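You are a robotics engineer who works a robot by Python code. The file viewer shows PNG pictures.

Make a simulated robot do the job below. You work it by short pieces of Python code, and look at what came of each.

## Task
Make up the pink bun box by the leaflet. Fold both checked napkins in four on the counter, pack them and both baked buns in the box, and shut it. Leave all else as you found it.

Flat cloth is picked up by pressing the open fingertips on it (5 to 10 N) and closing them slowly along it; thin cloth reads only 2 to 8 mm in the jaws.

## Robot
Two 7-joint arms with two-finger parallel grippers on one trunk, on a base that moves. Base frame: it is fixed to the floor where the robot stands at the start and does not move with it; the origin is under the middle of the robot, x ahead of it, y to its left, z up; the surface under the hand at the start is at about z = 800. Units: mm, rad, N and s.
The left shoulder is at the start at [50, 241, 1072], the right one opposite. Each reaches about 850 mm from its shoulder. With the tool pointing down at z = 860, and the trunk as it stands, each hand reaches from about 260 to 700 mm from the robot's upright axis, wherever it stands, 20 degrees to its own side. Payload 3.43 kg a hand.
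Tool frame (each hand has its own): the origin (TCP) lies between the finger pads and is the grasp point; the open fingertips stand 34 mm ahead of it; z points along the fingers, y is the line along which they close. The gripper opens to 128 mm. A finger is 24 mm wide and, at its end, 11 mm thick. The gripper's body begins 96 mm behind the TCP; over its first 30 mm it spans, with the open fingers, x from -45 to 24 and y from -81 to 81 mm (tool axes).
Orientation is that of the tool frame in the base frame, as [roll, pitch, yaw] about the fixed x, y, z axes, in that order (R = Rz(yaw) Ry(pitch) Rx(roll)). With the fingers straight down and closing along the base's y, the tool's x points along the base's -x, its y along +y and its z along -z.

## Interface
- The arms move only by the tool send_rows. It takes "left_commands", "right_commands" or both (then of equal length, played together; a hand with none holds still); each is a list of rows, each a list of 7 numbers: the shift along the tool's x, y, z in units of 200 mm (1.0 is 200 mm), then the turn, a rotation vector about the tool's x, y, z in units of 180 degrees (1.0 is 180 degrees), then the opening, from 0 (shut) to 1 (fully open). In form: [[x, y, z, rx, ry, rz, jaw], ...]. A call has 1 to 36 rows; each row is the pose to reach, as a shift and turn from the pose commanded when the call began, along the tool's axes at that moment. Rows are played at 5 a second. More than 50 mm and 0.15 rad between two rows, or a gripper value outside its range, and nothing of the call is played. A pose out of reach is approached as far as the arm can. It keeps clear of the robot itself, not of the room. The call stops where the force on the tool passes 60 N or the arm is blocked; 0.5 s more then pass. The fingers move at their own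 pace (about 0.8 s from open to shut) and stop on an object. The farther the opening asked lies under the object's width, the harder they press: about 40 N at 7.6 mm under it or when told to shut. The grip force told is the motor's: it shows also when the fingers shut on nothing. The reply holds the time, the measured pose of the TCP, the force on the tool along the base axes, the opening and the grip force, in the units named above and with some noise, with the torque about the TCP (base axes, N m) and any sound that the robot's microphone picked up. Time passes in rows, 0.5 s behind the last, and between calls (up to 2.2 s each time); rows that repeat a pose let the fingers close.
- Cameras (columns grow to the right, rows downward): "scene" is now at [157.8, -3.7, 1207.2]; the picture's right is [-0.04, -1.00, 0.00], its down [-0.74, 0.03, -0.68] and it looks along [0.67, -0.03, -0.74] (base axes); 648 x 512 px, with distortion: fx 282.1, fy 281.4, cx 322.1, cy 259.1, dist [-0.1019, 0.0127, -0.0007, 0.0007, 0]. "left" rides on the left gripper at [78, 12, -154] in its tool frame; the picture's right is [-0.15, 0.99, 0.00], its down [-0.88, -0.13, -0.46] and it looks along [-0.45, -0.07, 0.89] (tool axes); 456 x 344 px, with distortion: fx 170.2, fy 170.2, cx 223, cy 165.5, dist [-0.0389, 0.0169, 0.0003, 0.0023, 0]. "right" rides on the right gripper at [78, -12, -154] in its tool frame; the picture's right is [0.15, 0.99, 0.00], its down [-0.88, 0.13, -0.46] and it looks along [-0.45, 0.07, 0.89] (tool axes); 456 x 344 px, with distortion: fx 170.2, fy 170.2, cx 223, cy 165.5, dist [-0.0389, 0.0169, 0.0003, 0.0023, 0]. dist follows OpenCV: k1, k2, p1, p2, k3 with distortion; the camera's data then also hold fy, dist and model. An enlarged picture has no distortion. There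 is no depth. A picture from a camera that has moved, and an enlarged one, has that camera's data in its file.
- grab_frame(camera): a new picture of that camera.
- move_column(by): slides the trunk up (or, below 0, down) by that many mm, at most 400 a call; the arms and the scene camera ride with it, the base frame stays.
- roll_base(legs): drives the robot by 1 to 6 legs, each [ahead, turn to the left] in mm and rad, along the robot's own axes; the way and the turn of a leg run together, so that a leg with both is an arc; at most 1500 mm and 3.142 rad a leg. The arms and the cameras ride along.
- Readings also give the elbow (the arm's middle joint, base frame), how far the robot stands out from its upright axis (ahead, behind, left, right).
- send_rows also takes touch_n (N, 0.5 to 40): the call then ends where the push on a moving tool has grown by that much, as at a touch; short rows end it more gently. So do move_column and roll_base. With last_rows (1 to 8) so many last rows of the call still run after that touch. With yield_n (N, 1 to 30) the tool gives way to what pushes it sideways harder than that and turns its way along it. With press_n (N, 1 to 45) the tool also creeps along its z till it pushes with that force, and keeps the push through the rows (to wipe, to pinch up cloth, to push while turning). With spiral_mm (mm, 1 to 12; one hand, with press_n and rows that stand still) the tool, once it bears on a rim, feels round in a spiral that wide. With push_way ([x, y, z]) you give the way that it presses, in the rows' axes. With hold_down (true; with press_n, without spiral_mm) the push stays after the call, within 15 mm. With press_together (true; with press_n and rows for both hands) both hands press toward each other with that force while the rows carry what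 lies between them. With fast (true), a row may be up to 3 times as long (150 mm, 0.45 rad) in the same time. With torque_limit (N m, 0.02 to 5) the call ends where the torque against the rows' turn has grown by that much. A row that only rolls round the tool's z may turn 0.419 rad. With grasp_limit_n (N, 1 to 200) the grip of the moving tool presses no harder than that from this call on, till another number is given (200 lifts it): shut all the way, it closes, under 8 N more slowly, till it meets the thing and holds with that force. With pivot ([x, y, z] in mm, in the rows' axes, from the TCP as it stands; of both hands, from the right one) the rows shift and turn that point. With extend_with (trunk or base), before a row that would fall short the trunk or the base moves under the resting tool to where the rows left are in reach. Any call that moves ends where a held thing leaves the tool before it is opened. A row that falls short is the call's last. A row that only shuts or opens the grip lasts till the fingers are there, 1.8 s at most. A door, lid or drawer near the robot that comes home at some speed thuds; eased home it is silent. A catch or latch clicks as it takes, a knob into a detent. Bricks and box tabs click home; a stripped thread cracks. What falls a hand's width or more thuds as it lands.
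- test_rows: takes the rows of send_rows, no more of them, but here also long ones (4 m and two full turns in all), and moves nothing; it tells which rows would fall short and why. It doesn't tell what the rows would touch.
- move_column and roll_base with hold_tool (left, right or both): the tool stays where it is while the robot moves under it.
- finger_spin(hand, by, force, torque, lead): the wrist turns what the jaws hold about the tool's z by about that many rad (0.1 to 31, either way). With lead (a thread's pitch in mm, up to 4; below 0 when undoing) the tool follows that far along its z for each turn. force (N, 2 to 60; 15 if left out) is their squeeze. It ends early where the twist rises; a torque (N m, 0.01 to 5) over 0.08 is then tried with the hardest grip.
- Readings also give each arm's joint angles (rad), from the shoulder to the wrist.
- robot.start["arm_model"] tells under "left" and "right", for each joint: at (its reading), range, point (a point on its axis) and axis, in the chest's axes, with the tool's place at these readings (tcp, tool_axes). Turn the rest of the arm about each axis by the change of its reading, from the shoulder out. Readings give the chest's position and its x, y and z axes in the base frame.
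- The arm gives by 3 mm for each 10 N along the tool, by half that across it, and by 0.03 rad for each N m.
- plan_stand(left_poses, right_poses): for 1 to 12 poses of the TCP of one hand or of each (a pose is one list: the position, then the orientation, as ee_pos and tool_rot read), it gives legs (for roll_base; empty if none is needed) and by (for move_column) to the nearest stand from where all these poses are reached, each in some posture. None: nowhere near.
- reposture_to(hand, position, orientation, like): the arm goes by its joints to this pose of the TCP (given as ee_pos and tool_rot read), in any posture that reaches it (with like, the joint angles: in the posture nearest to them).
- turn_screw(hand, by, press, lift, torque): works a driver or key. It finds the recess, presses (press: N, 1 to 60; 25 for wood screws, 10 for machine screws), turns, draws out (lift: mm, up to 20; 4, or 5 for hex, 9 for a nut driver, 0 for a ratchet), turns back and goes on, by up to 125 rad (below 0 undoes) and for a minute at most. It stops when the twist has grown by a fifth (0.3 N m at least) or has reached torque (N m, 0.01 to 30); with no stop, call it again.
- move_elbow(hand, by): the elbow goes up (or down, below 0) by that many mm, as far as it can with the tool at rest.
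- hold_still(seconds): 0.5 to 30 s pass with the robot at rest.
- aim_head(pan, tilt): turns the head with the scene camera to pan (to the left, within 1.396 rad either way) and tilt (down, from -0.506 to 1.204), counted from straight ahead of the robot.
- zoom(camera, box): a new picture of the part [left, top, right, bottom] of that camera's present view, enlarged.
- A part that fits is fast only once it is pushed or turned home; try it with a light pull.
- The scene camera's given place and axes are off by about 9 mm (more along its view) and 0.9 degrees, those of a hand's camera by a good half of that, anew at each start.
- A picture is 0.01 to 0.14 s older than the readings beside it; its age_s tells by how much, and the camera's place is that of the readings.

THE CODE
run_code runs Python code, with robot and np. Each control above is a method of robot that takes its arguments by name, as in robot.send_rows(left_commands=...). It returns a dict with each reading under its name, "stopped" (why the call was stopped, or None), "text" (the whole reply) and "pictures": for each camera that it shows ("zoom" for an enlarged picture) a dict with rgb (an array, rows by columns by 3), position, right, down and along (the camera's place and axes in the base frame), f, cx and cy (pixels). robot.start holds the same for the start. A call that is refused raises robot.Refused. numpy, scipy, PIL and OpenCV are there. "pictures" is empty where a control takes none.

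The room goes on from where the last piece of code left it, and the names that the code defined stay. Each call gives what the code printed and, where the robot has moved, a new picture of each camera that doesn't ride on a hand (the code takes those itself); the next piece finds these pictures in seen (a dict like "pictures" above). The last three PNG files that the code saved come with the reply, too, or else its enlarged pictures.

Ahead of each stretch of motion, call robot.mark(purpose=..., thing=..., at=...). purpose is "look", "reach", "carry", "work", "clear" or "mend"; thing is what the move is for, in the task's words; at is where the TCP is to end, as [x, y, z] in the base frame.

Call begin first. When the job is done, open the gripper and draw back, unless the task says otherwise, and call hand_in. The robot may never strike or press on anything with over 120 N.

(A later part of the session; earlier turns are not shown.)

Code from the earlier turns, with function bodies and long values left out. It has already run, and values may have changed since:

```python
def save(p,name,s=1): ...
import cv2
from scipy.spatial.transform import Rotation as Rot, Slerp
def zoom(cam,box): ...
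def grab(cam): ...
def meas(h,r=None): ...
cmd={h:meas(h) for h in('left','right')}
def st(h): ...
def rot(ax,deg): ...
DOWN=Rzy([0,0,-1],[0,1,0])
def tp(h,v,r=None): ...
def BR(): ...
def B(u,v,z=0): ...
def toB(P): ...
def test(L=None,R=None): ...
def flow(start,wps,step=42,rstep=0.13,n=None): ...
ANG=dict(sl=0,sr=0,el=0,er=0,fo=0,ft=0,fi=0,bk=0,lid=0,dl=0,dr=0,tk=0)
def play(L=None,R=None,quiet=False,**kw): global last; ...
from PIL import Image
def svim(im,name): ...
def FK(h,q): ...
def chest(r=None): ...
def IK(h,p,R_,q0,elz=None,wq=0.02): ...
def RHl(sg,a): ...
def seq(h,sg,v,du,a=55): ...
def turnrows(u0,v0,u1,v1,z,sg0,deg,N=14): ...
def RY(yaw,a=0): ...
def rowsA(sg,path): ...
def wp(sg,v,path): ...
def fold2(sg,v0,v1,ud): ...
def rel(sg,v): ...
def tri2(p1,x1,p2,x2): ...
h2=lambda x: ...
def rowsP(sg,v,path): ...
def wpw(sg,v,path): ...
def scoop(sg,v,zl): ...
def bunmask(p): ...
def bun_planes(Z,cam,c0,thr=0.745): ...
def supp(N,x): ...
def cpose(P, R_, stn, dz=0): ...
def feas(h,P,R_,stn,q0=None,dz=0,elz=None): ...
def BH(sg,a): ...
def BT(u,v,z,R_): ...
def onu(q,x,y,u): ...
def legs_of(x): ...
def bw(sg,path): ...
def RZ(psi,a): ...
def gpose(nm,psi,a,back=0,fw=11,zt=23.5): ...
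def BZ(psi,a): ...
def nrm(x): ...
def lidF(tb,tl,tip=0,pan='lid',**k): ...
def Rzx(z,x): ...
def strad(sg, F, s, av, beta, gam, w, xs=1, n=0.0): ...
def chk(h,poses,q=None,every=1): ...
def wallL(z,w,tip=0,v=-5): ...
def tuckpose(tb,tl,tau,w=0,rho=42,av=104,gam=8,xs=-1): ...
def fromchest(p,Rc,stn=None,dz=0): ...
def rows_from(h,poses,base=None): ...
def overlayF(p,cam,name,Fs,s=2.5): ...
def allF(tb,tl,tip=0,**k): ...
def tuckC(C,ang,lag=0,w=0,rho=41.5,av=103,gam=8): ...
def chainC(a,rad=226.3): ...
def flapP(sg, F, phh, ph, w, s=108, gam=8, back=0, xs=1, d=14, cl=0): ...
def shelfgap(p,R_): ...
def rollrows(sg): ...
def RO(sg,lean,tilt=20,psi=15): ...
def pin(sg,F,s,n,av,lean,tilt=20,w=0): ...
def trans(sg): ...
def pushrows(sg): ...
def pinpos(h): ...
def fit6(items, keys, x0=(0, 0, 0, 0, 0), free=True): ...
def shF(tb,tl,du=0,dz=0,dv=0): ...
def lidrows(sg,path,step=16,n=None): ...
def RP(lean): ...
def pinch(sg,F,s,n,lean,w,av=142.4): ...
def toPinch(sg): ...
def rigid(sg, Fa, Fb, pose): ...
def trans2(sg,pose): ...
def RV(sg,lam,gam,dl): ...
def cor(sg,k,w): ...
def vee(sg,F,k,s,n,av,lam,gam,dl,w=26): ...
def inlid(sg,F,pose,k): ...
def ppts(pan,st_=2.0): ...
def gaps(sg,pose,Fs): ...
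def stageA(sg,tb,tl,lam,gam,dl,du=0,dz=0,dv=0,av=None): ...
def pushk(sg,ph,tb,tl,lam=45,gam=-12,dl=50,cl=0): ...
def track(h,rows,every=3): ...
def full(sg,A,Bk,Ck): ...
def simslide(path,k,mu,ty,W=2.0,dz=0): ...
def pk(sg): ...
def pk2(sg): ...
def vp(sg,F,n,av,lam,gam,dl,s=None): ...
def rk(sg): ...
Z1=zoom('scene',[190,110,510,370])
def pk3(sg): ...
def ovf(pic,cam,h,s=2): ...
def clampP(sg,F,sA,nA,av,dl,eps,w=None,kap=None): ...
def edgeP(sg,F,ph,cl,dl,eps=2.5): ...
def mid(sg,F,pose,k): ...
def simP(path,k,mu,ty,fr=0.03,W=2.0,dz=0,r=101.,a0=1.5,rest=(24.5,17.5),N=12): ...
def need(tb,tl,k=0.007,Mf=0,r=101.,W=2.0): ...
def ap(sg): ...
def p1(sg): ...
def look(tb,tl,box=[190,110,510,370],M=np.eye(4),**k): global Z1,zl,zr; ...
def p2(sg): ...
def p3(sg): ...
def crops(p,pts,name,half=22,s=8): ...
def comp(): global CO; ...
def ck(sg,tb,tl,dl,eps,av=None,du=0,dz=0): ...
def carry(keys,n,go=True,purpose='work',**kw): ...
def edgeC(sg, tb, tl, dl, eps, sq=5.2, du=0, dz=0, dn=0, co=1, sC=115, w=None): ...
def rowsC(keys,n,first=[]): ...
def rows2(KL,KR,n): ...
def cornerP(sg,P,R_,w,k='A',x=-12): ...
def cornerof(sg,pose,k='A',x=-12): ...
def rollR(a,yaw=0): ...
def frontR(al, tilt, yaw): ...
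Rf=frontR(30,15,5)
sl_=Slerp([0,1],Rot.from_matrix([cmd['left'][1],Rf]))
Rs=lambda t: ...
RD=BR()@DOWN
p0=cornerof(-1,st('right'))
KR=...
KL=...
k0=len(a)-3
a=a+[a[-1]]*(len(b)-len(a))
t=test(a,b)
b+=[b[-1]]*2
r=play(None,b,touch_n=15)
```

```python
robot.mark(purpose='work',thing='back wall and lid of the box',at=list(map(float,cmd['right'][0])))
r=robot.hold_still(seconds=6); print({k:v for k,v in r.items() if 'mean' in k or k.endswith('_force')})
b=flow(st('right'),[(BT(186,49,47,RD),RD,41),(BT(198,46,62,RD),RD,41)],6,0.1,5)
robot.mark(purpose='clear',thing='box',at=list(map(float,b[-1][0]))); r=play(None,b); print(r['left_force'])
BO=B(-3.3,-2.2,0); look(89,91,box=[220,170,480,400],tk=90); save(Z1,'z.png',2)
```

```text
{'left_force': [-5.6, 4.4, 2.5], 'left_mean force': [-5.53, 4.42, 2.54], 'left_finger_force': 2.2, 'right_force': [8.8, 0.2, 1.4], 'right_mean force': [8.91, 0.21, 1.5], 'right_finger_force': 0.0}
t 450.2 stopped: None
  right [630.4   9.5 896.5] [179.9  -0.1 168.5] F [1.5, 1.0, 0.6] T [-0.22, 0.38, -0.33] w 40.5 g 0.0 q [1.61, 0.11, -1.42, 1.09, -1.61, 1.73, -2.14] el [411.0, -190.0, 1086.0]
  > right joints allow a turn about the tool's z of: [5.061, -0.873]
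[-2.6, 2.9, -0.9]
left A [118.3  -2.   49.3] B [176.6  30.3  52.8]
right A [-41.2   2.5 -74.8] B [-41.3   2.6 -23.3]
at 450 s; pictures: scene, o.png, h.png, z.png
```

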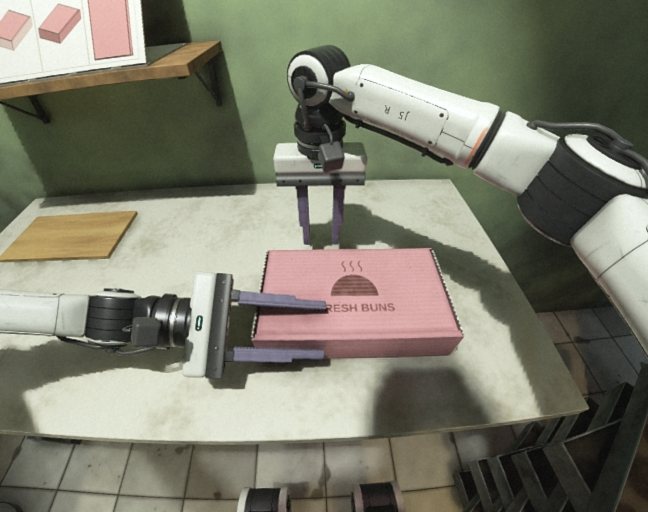

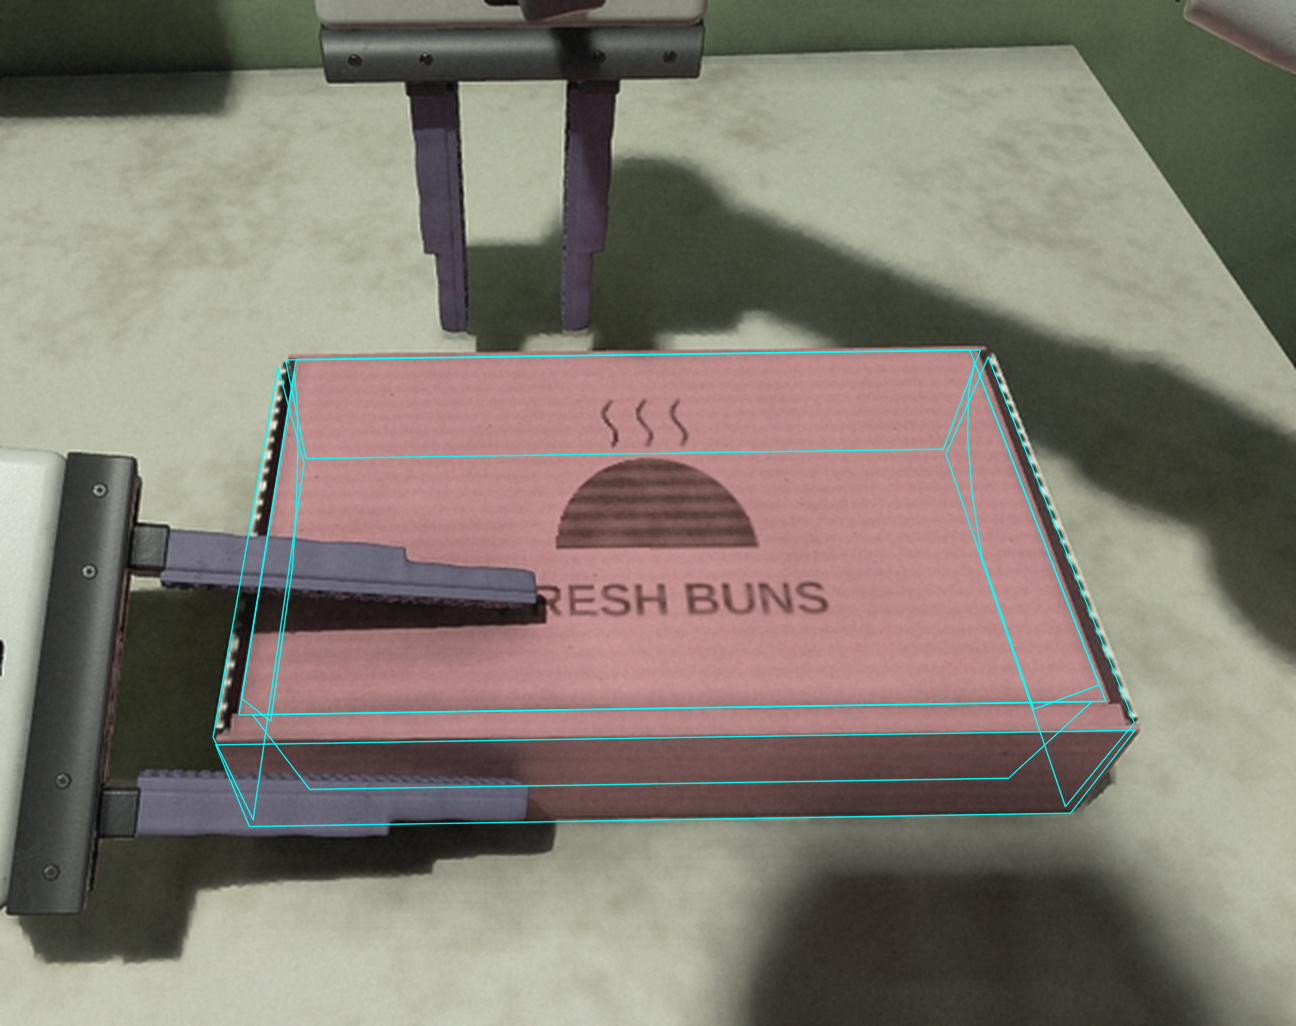

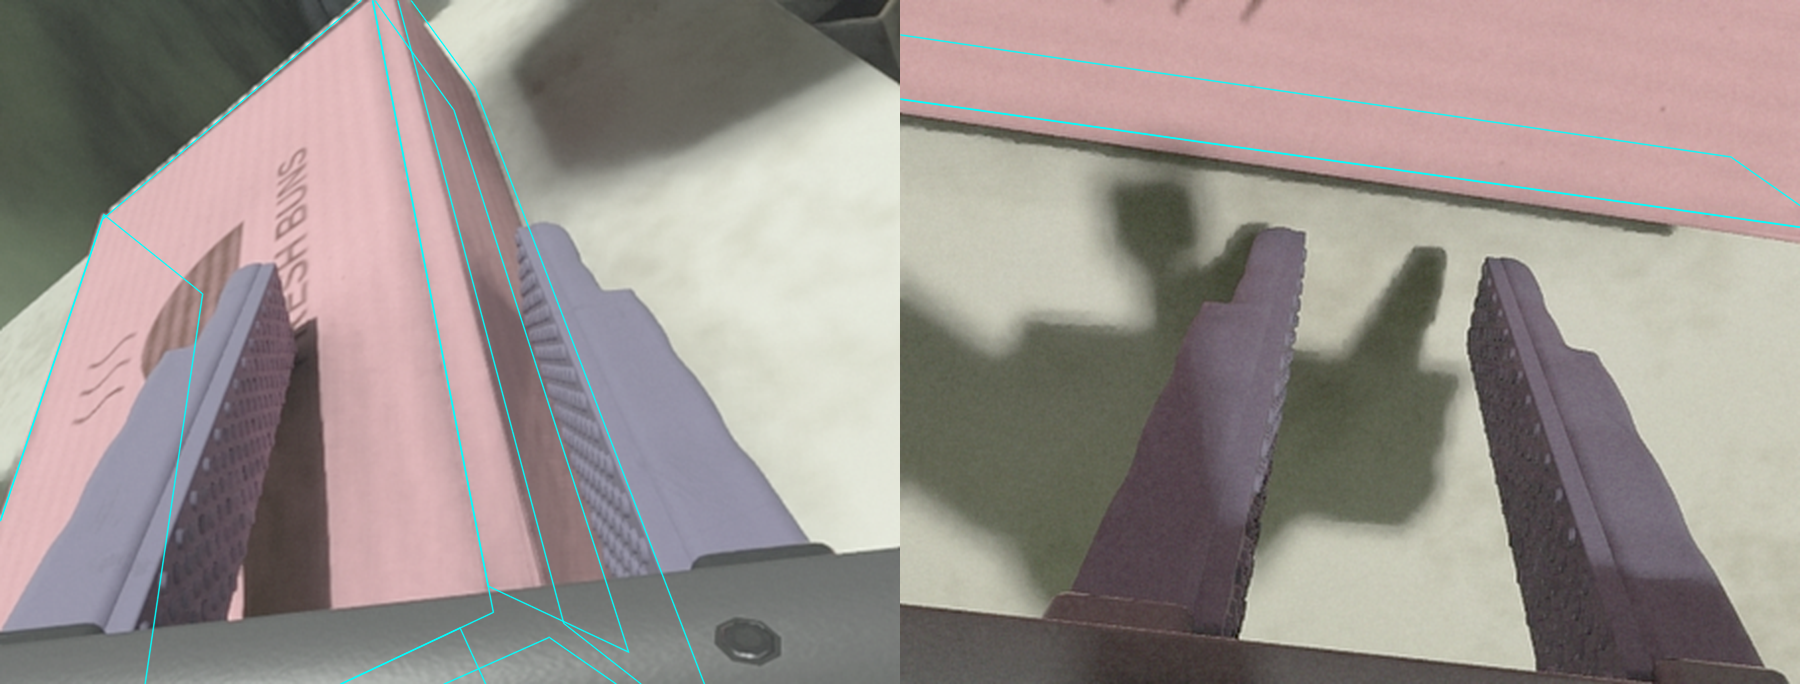

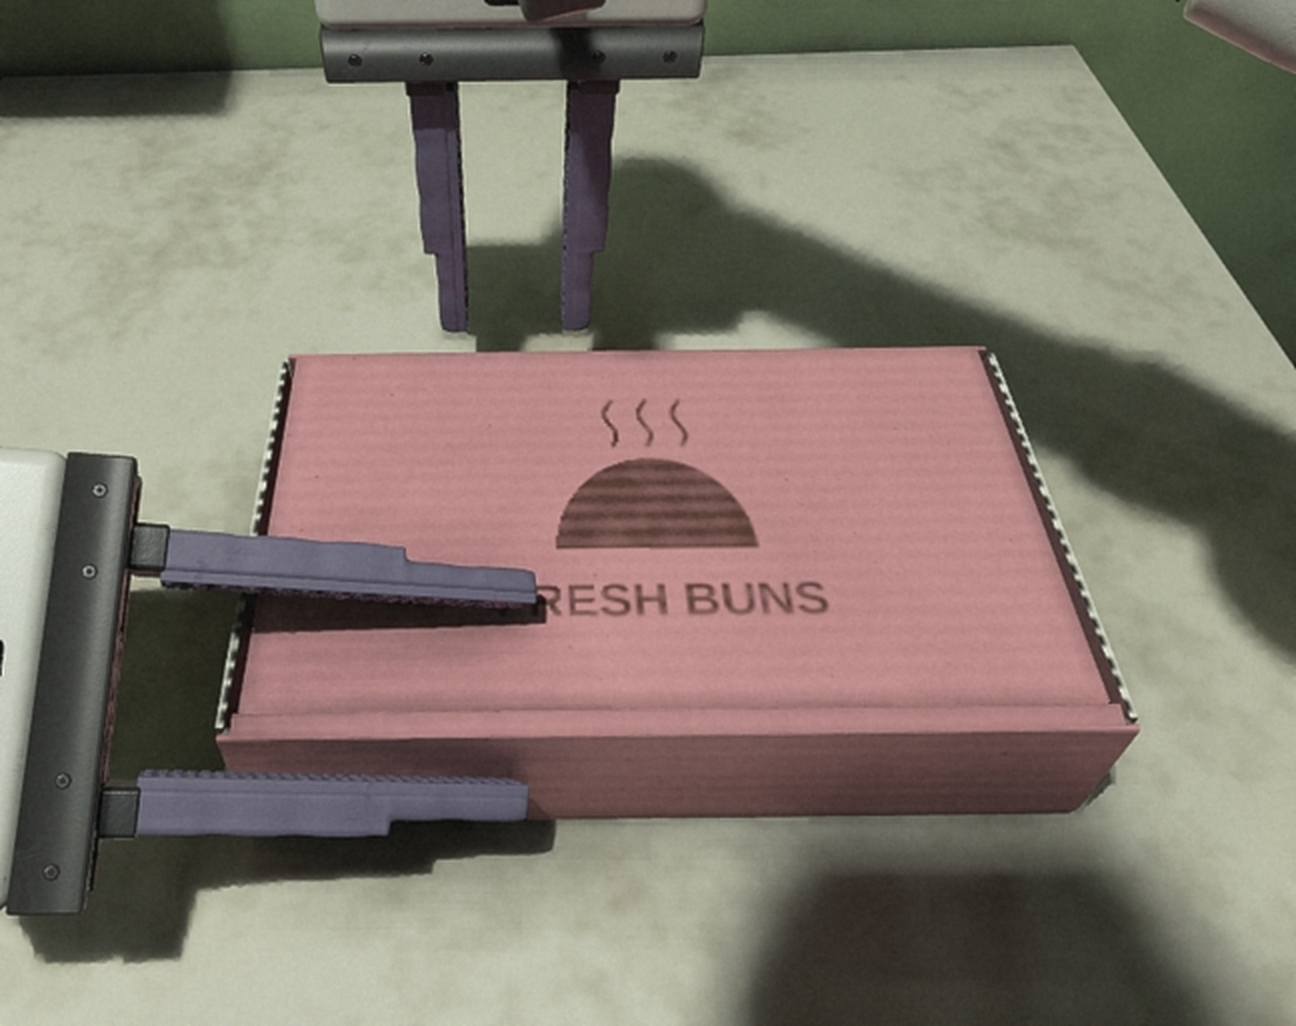

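```python
pl=cmd['left'][0]
def sh(d): return pl+BR()@np.array(d,float)
for tl_,yw,d in[(8,10,[-5,60,100]),(4,14,[0,60,100]),(0,18,[0,50,100])]:
    KL=[(sh([-9,4,12]),frontR(30,14,5.5),58),(sh([-14,25,55]),frontR(30,(15+tl_)/2-1,(5+yw)/2),85),(sh(d),frontR(30,tl_,yw),128)]
    KR=[(BT(196,30,110,RD),RD,70),(BT(150,-110,195,RD),RD,128)]
    a=flow(st('left'),KL,18,0.1,9); b=flow(st('right'),KR,36,0.1,9); t=test(a,b)
    if 'every row' in t['text']: break
print([gaps(1,k,allF(89,91)) for k in a],[np.round(cornerof(1,k,'B')) for k in a])
if 'every row' in t['text']:
    robot.mark(purpose='clear',thing='box',at=list(map(float,b[-1][0]))); r=play(a,b)
    Z1=zoom('scene',[220,200,490,400]); save(Z1,'z.png',2); L1=grab('left'); R1=grab('right'); svim(np.hstack([np.array(Image.fromarray(p['rgb']).resize((912,688),Image.LANCZOS)) for p in(L1,R1)]),'h.png')
```

```text
every row is in reach
[{'2fo': 7.0}, {}, {}, {}, {}, {}, {}, {}, {}] [array([-7., 54., 44.]), array([-12.,  58.,  57.]), array([-16.,  64.,  69.]), array([-22.,  70.,  81.]), array([-27.,  76.,  92.]), array([-31.,  84., 102.]), array([-32.,  92., 111.]), array([-33., 101., 120.]), array([-33., 104., 123.])]
t 452.4 stopped: None
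  left [461.9 137.6 969.5] [-106.   -59.1 -168. ] F [-0.8, 0.9, 0.2] T [0.08, -0.25, 0.21] w 127.6 g 0.0 q [2.17, 1.2, -2.53, 2.29, -2.7, -0.5, 0.38] el [346.0, 615.0, 1129.0]
  right [ 548.1 -135.3 1029.5] [179.8  -0.1 168.6] F [1.3, 1.2, 1.5] T [-0.21, 0.39, -0.07] w 125.6 g 0.1 q [1.99, 0.59, -1.58, 1.46, -1.24, 1.83, -2.2] el [323.0, -318.0, 1183.0]
  > left joints allow a turn about the tool's z of: [3.491, -2.618]
  > right joints allow a turn about the tool's z of: [5.585, -0.873]
at 452 s; pictures: scene, z.png, h.png
```

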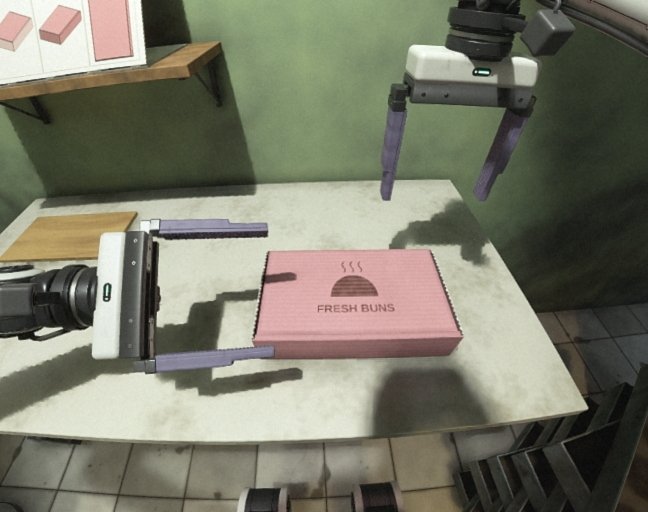

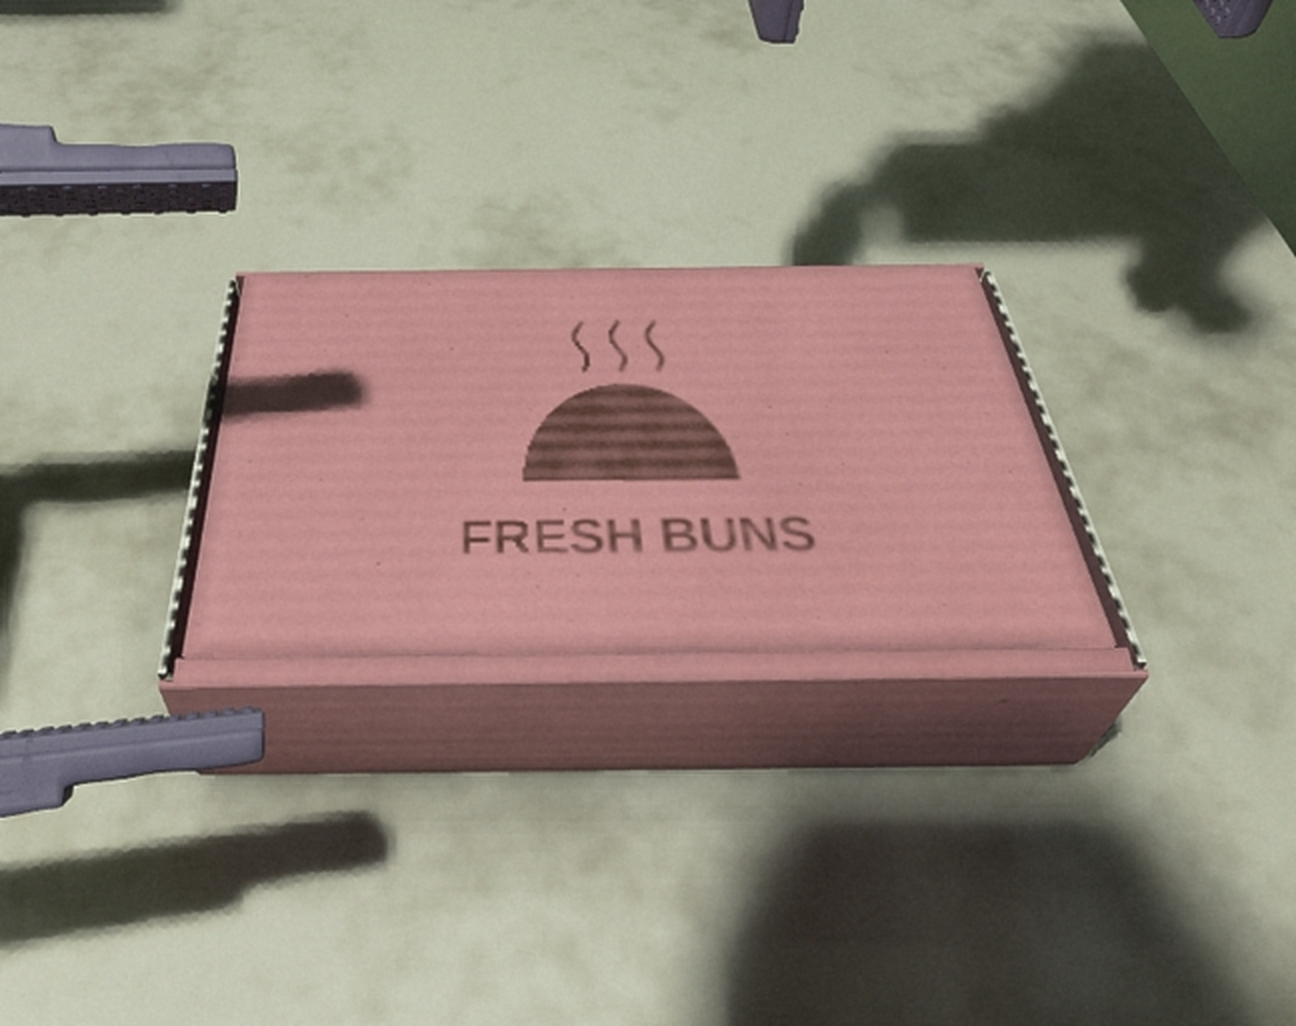

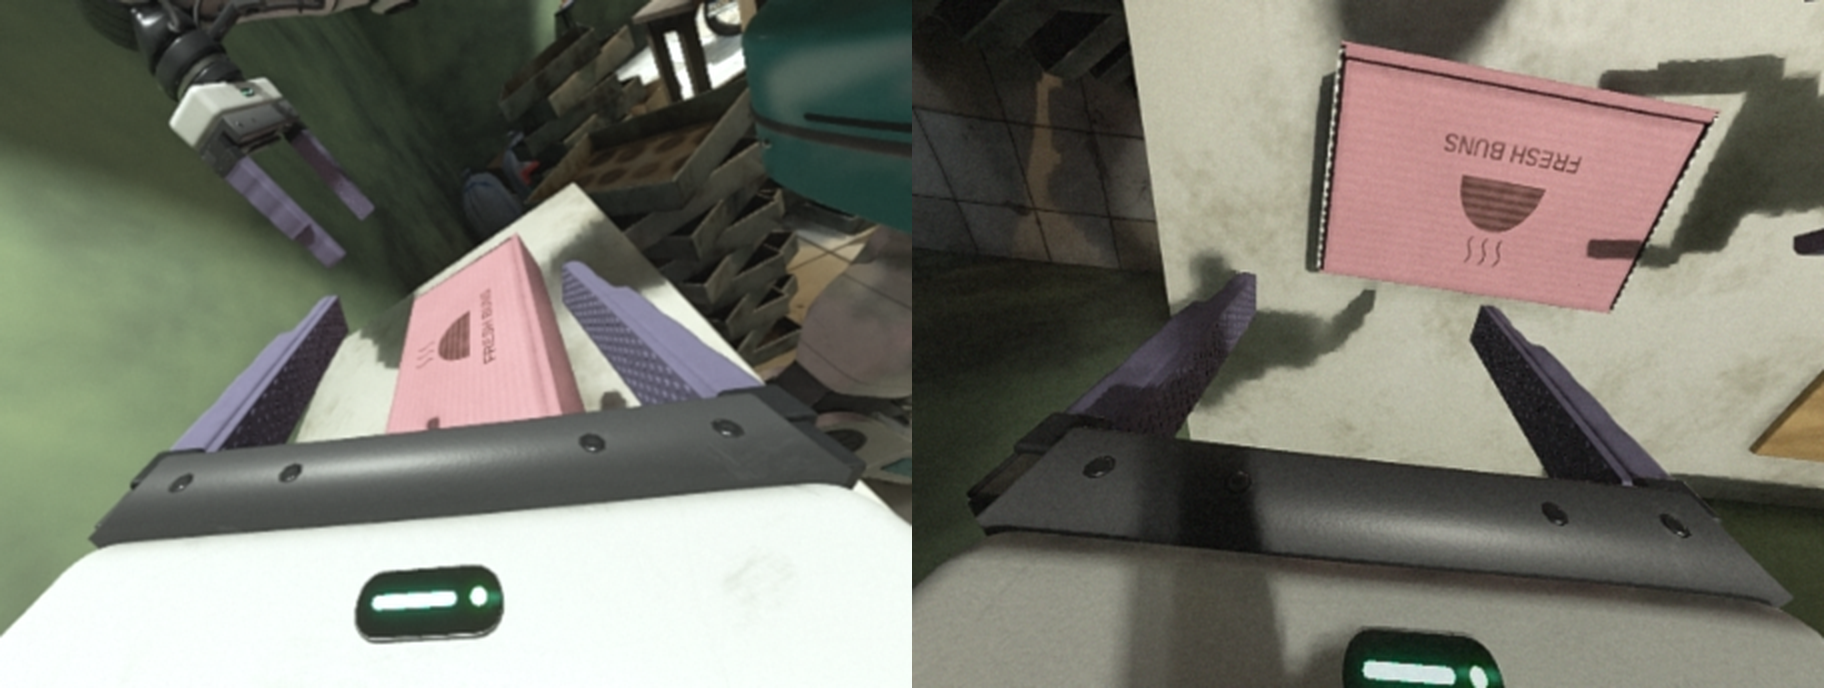

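```python
Za_=zoom('scene',[240,230,480,380]); Ra_=zoom('right',[190,5,420,170])
r=robot.hold_still(seconds=10)
Zb_=zoom('scene',[240,230,480,380]); Rb_=zoom('right',[190,5,420,170])
def shift(A,B_,box):
    g=lambda p: cv2.cvtColor(p['rgb'],cv2.COLOR_RGB2GRAY).astype(np.float32)[box[1]:box[3],box[0]:box[2]]
    return np.round(cv2.phaseCorrelate(g(A),g(B_))[0],2)
print(Za_['rgb'].shape,Za_['f'],'lid print shift px',shift(Za_,Zb_,(210,170,430,300)),'front wall shift px',shift(Za_,Zb_,(500,300,620,420)))
print('mean abs diff',np.abs(Za_['rgb'].astype(int)-Zb_['rgb']).mean())
save(Zb_,'z.png',2); save(Rb_,'r.png',2)
```

```text
(513, 648, 3) 727.7 lid print shift px [0.6 0.5] front wall shift px [0.1 0. ]
mean abs diff 2.0976052671688366
at 462 s; pictures: scene, z.png, r.png
```

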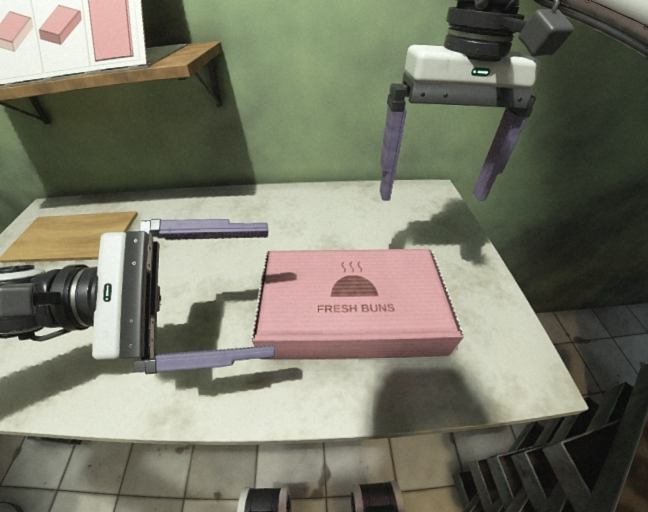

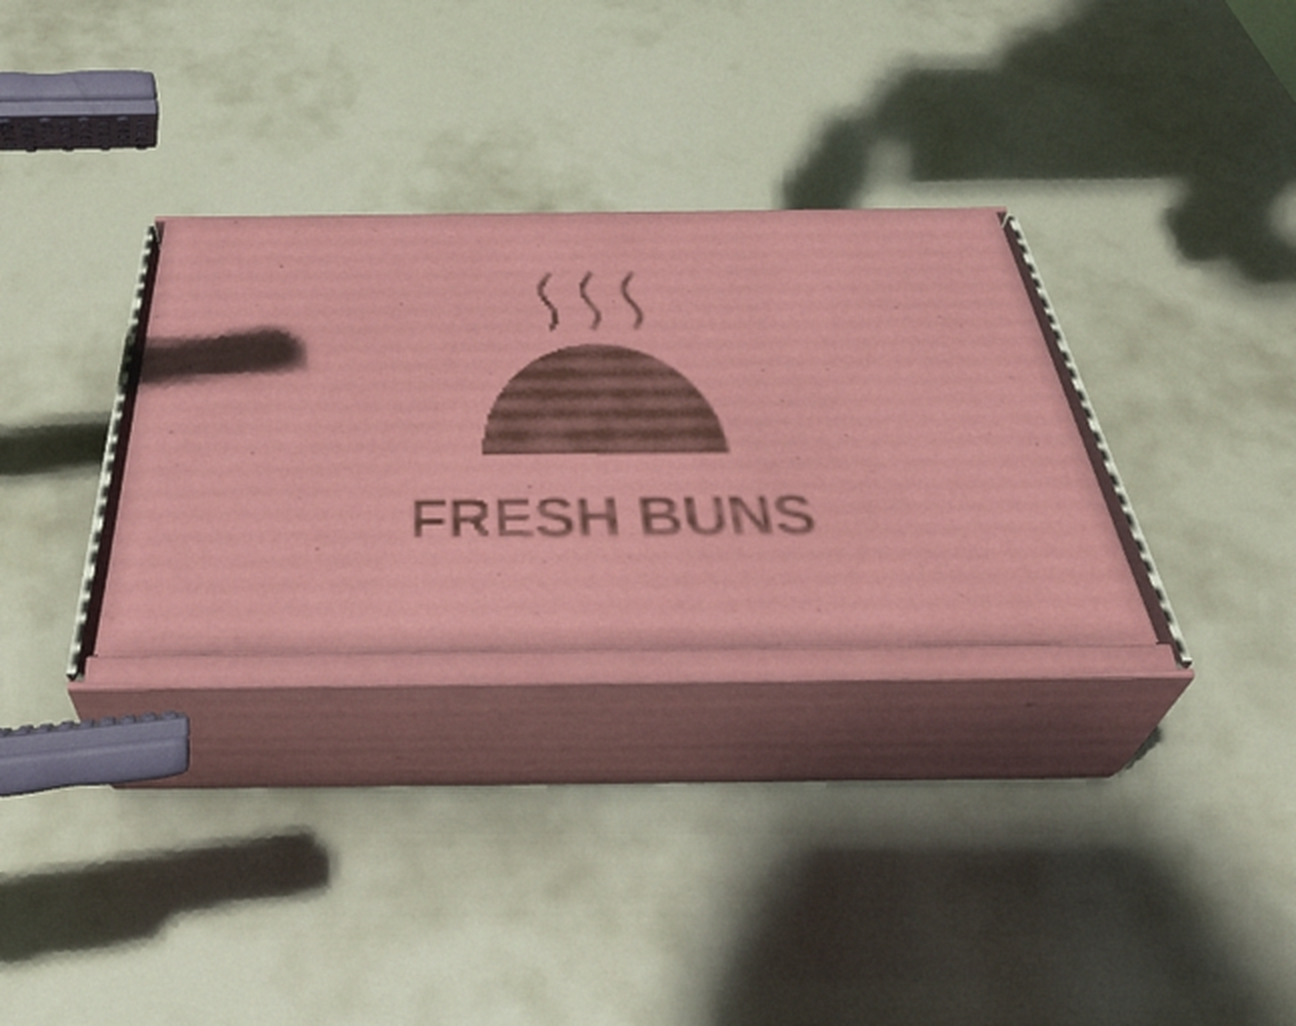

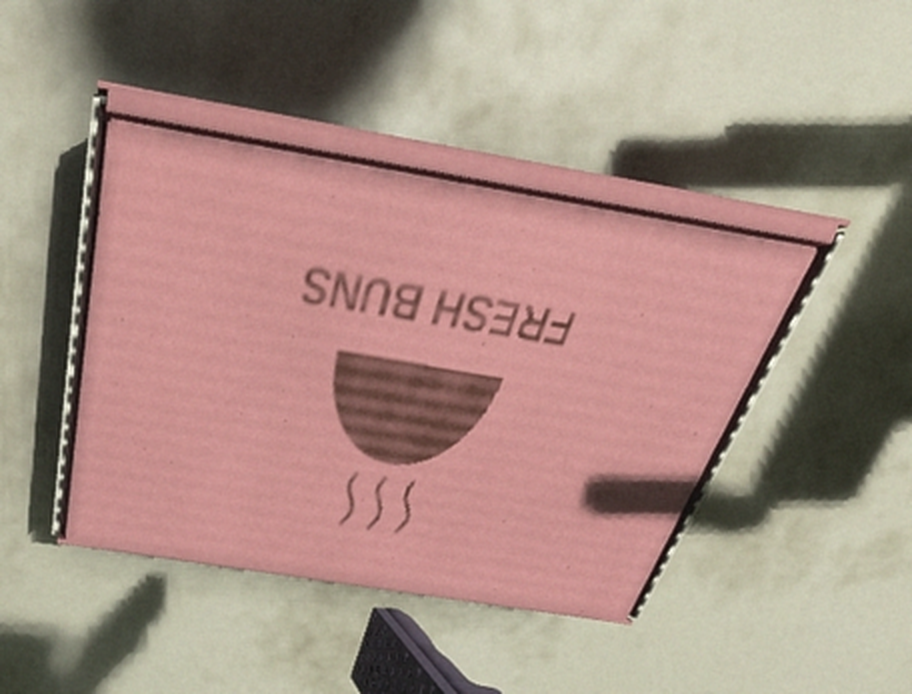

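Request:
hand_in()

```text
Handed in.
```

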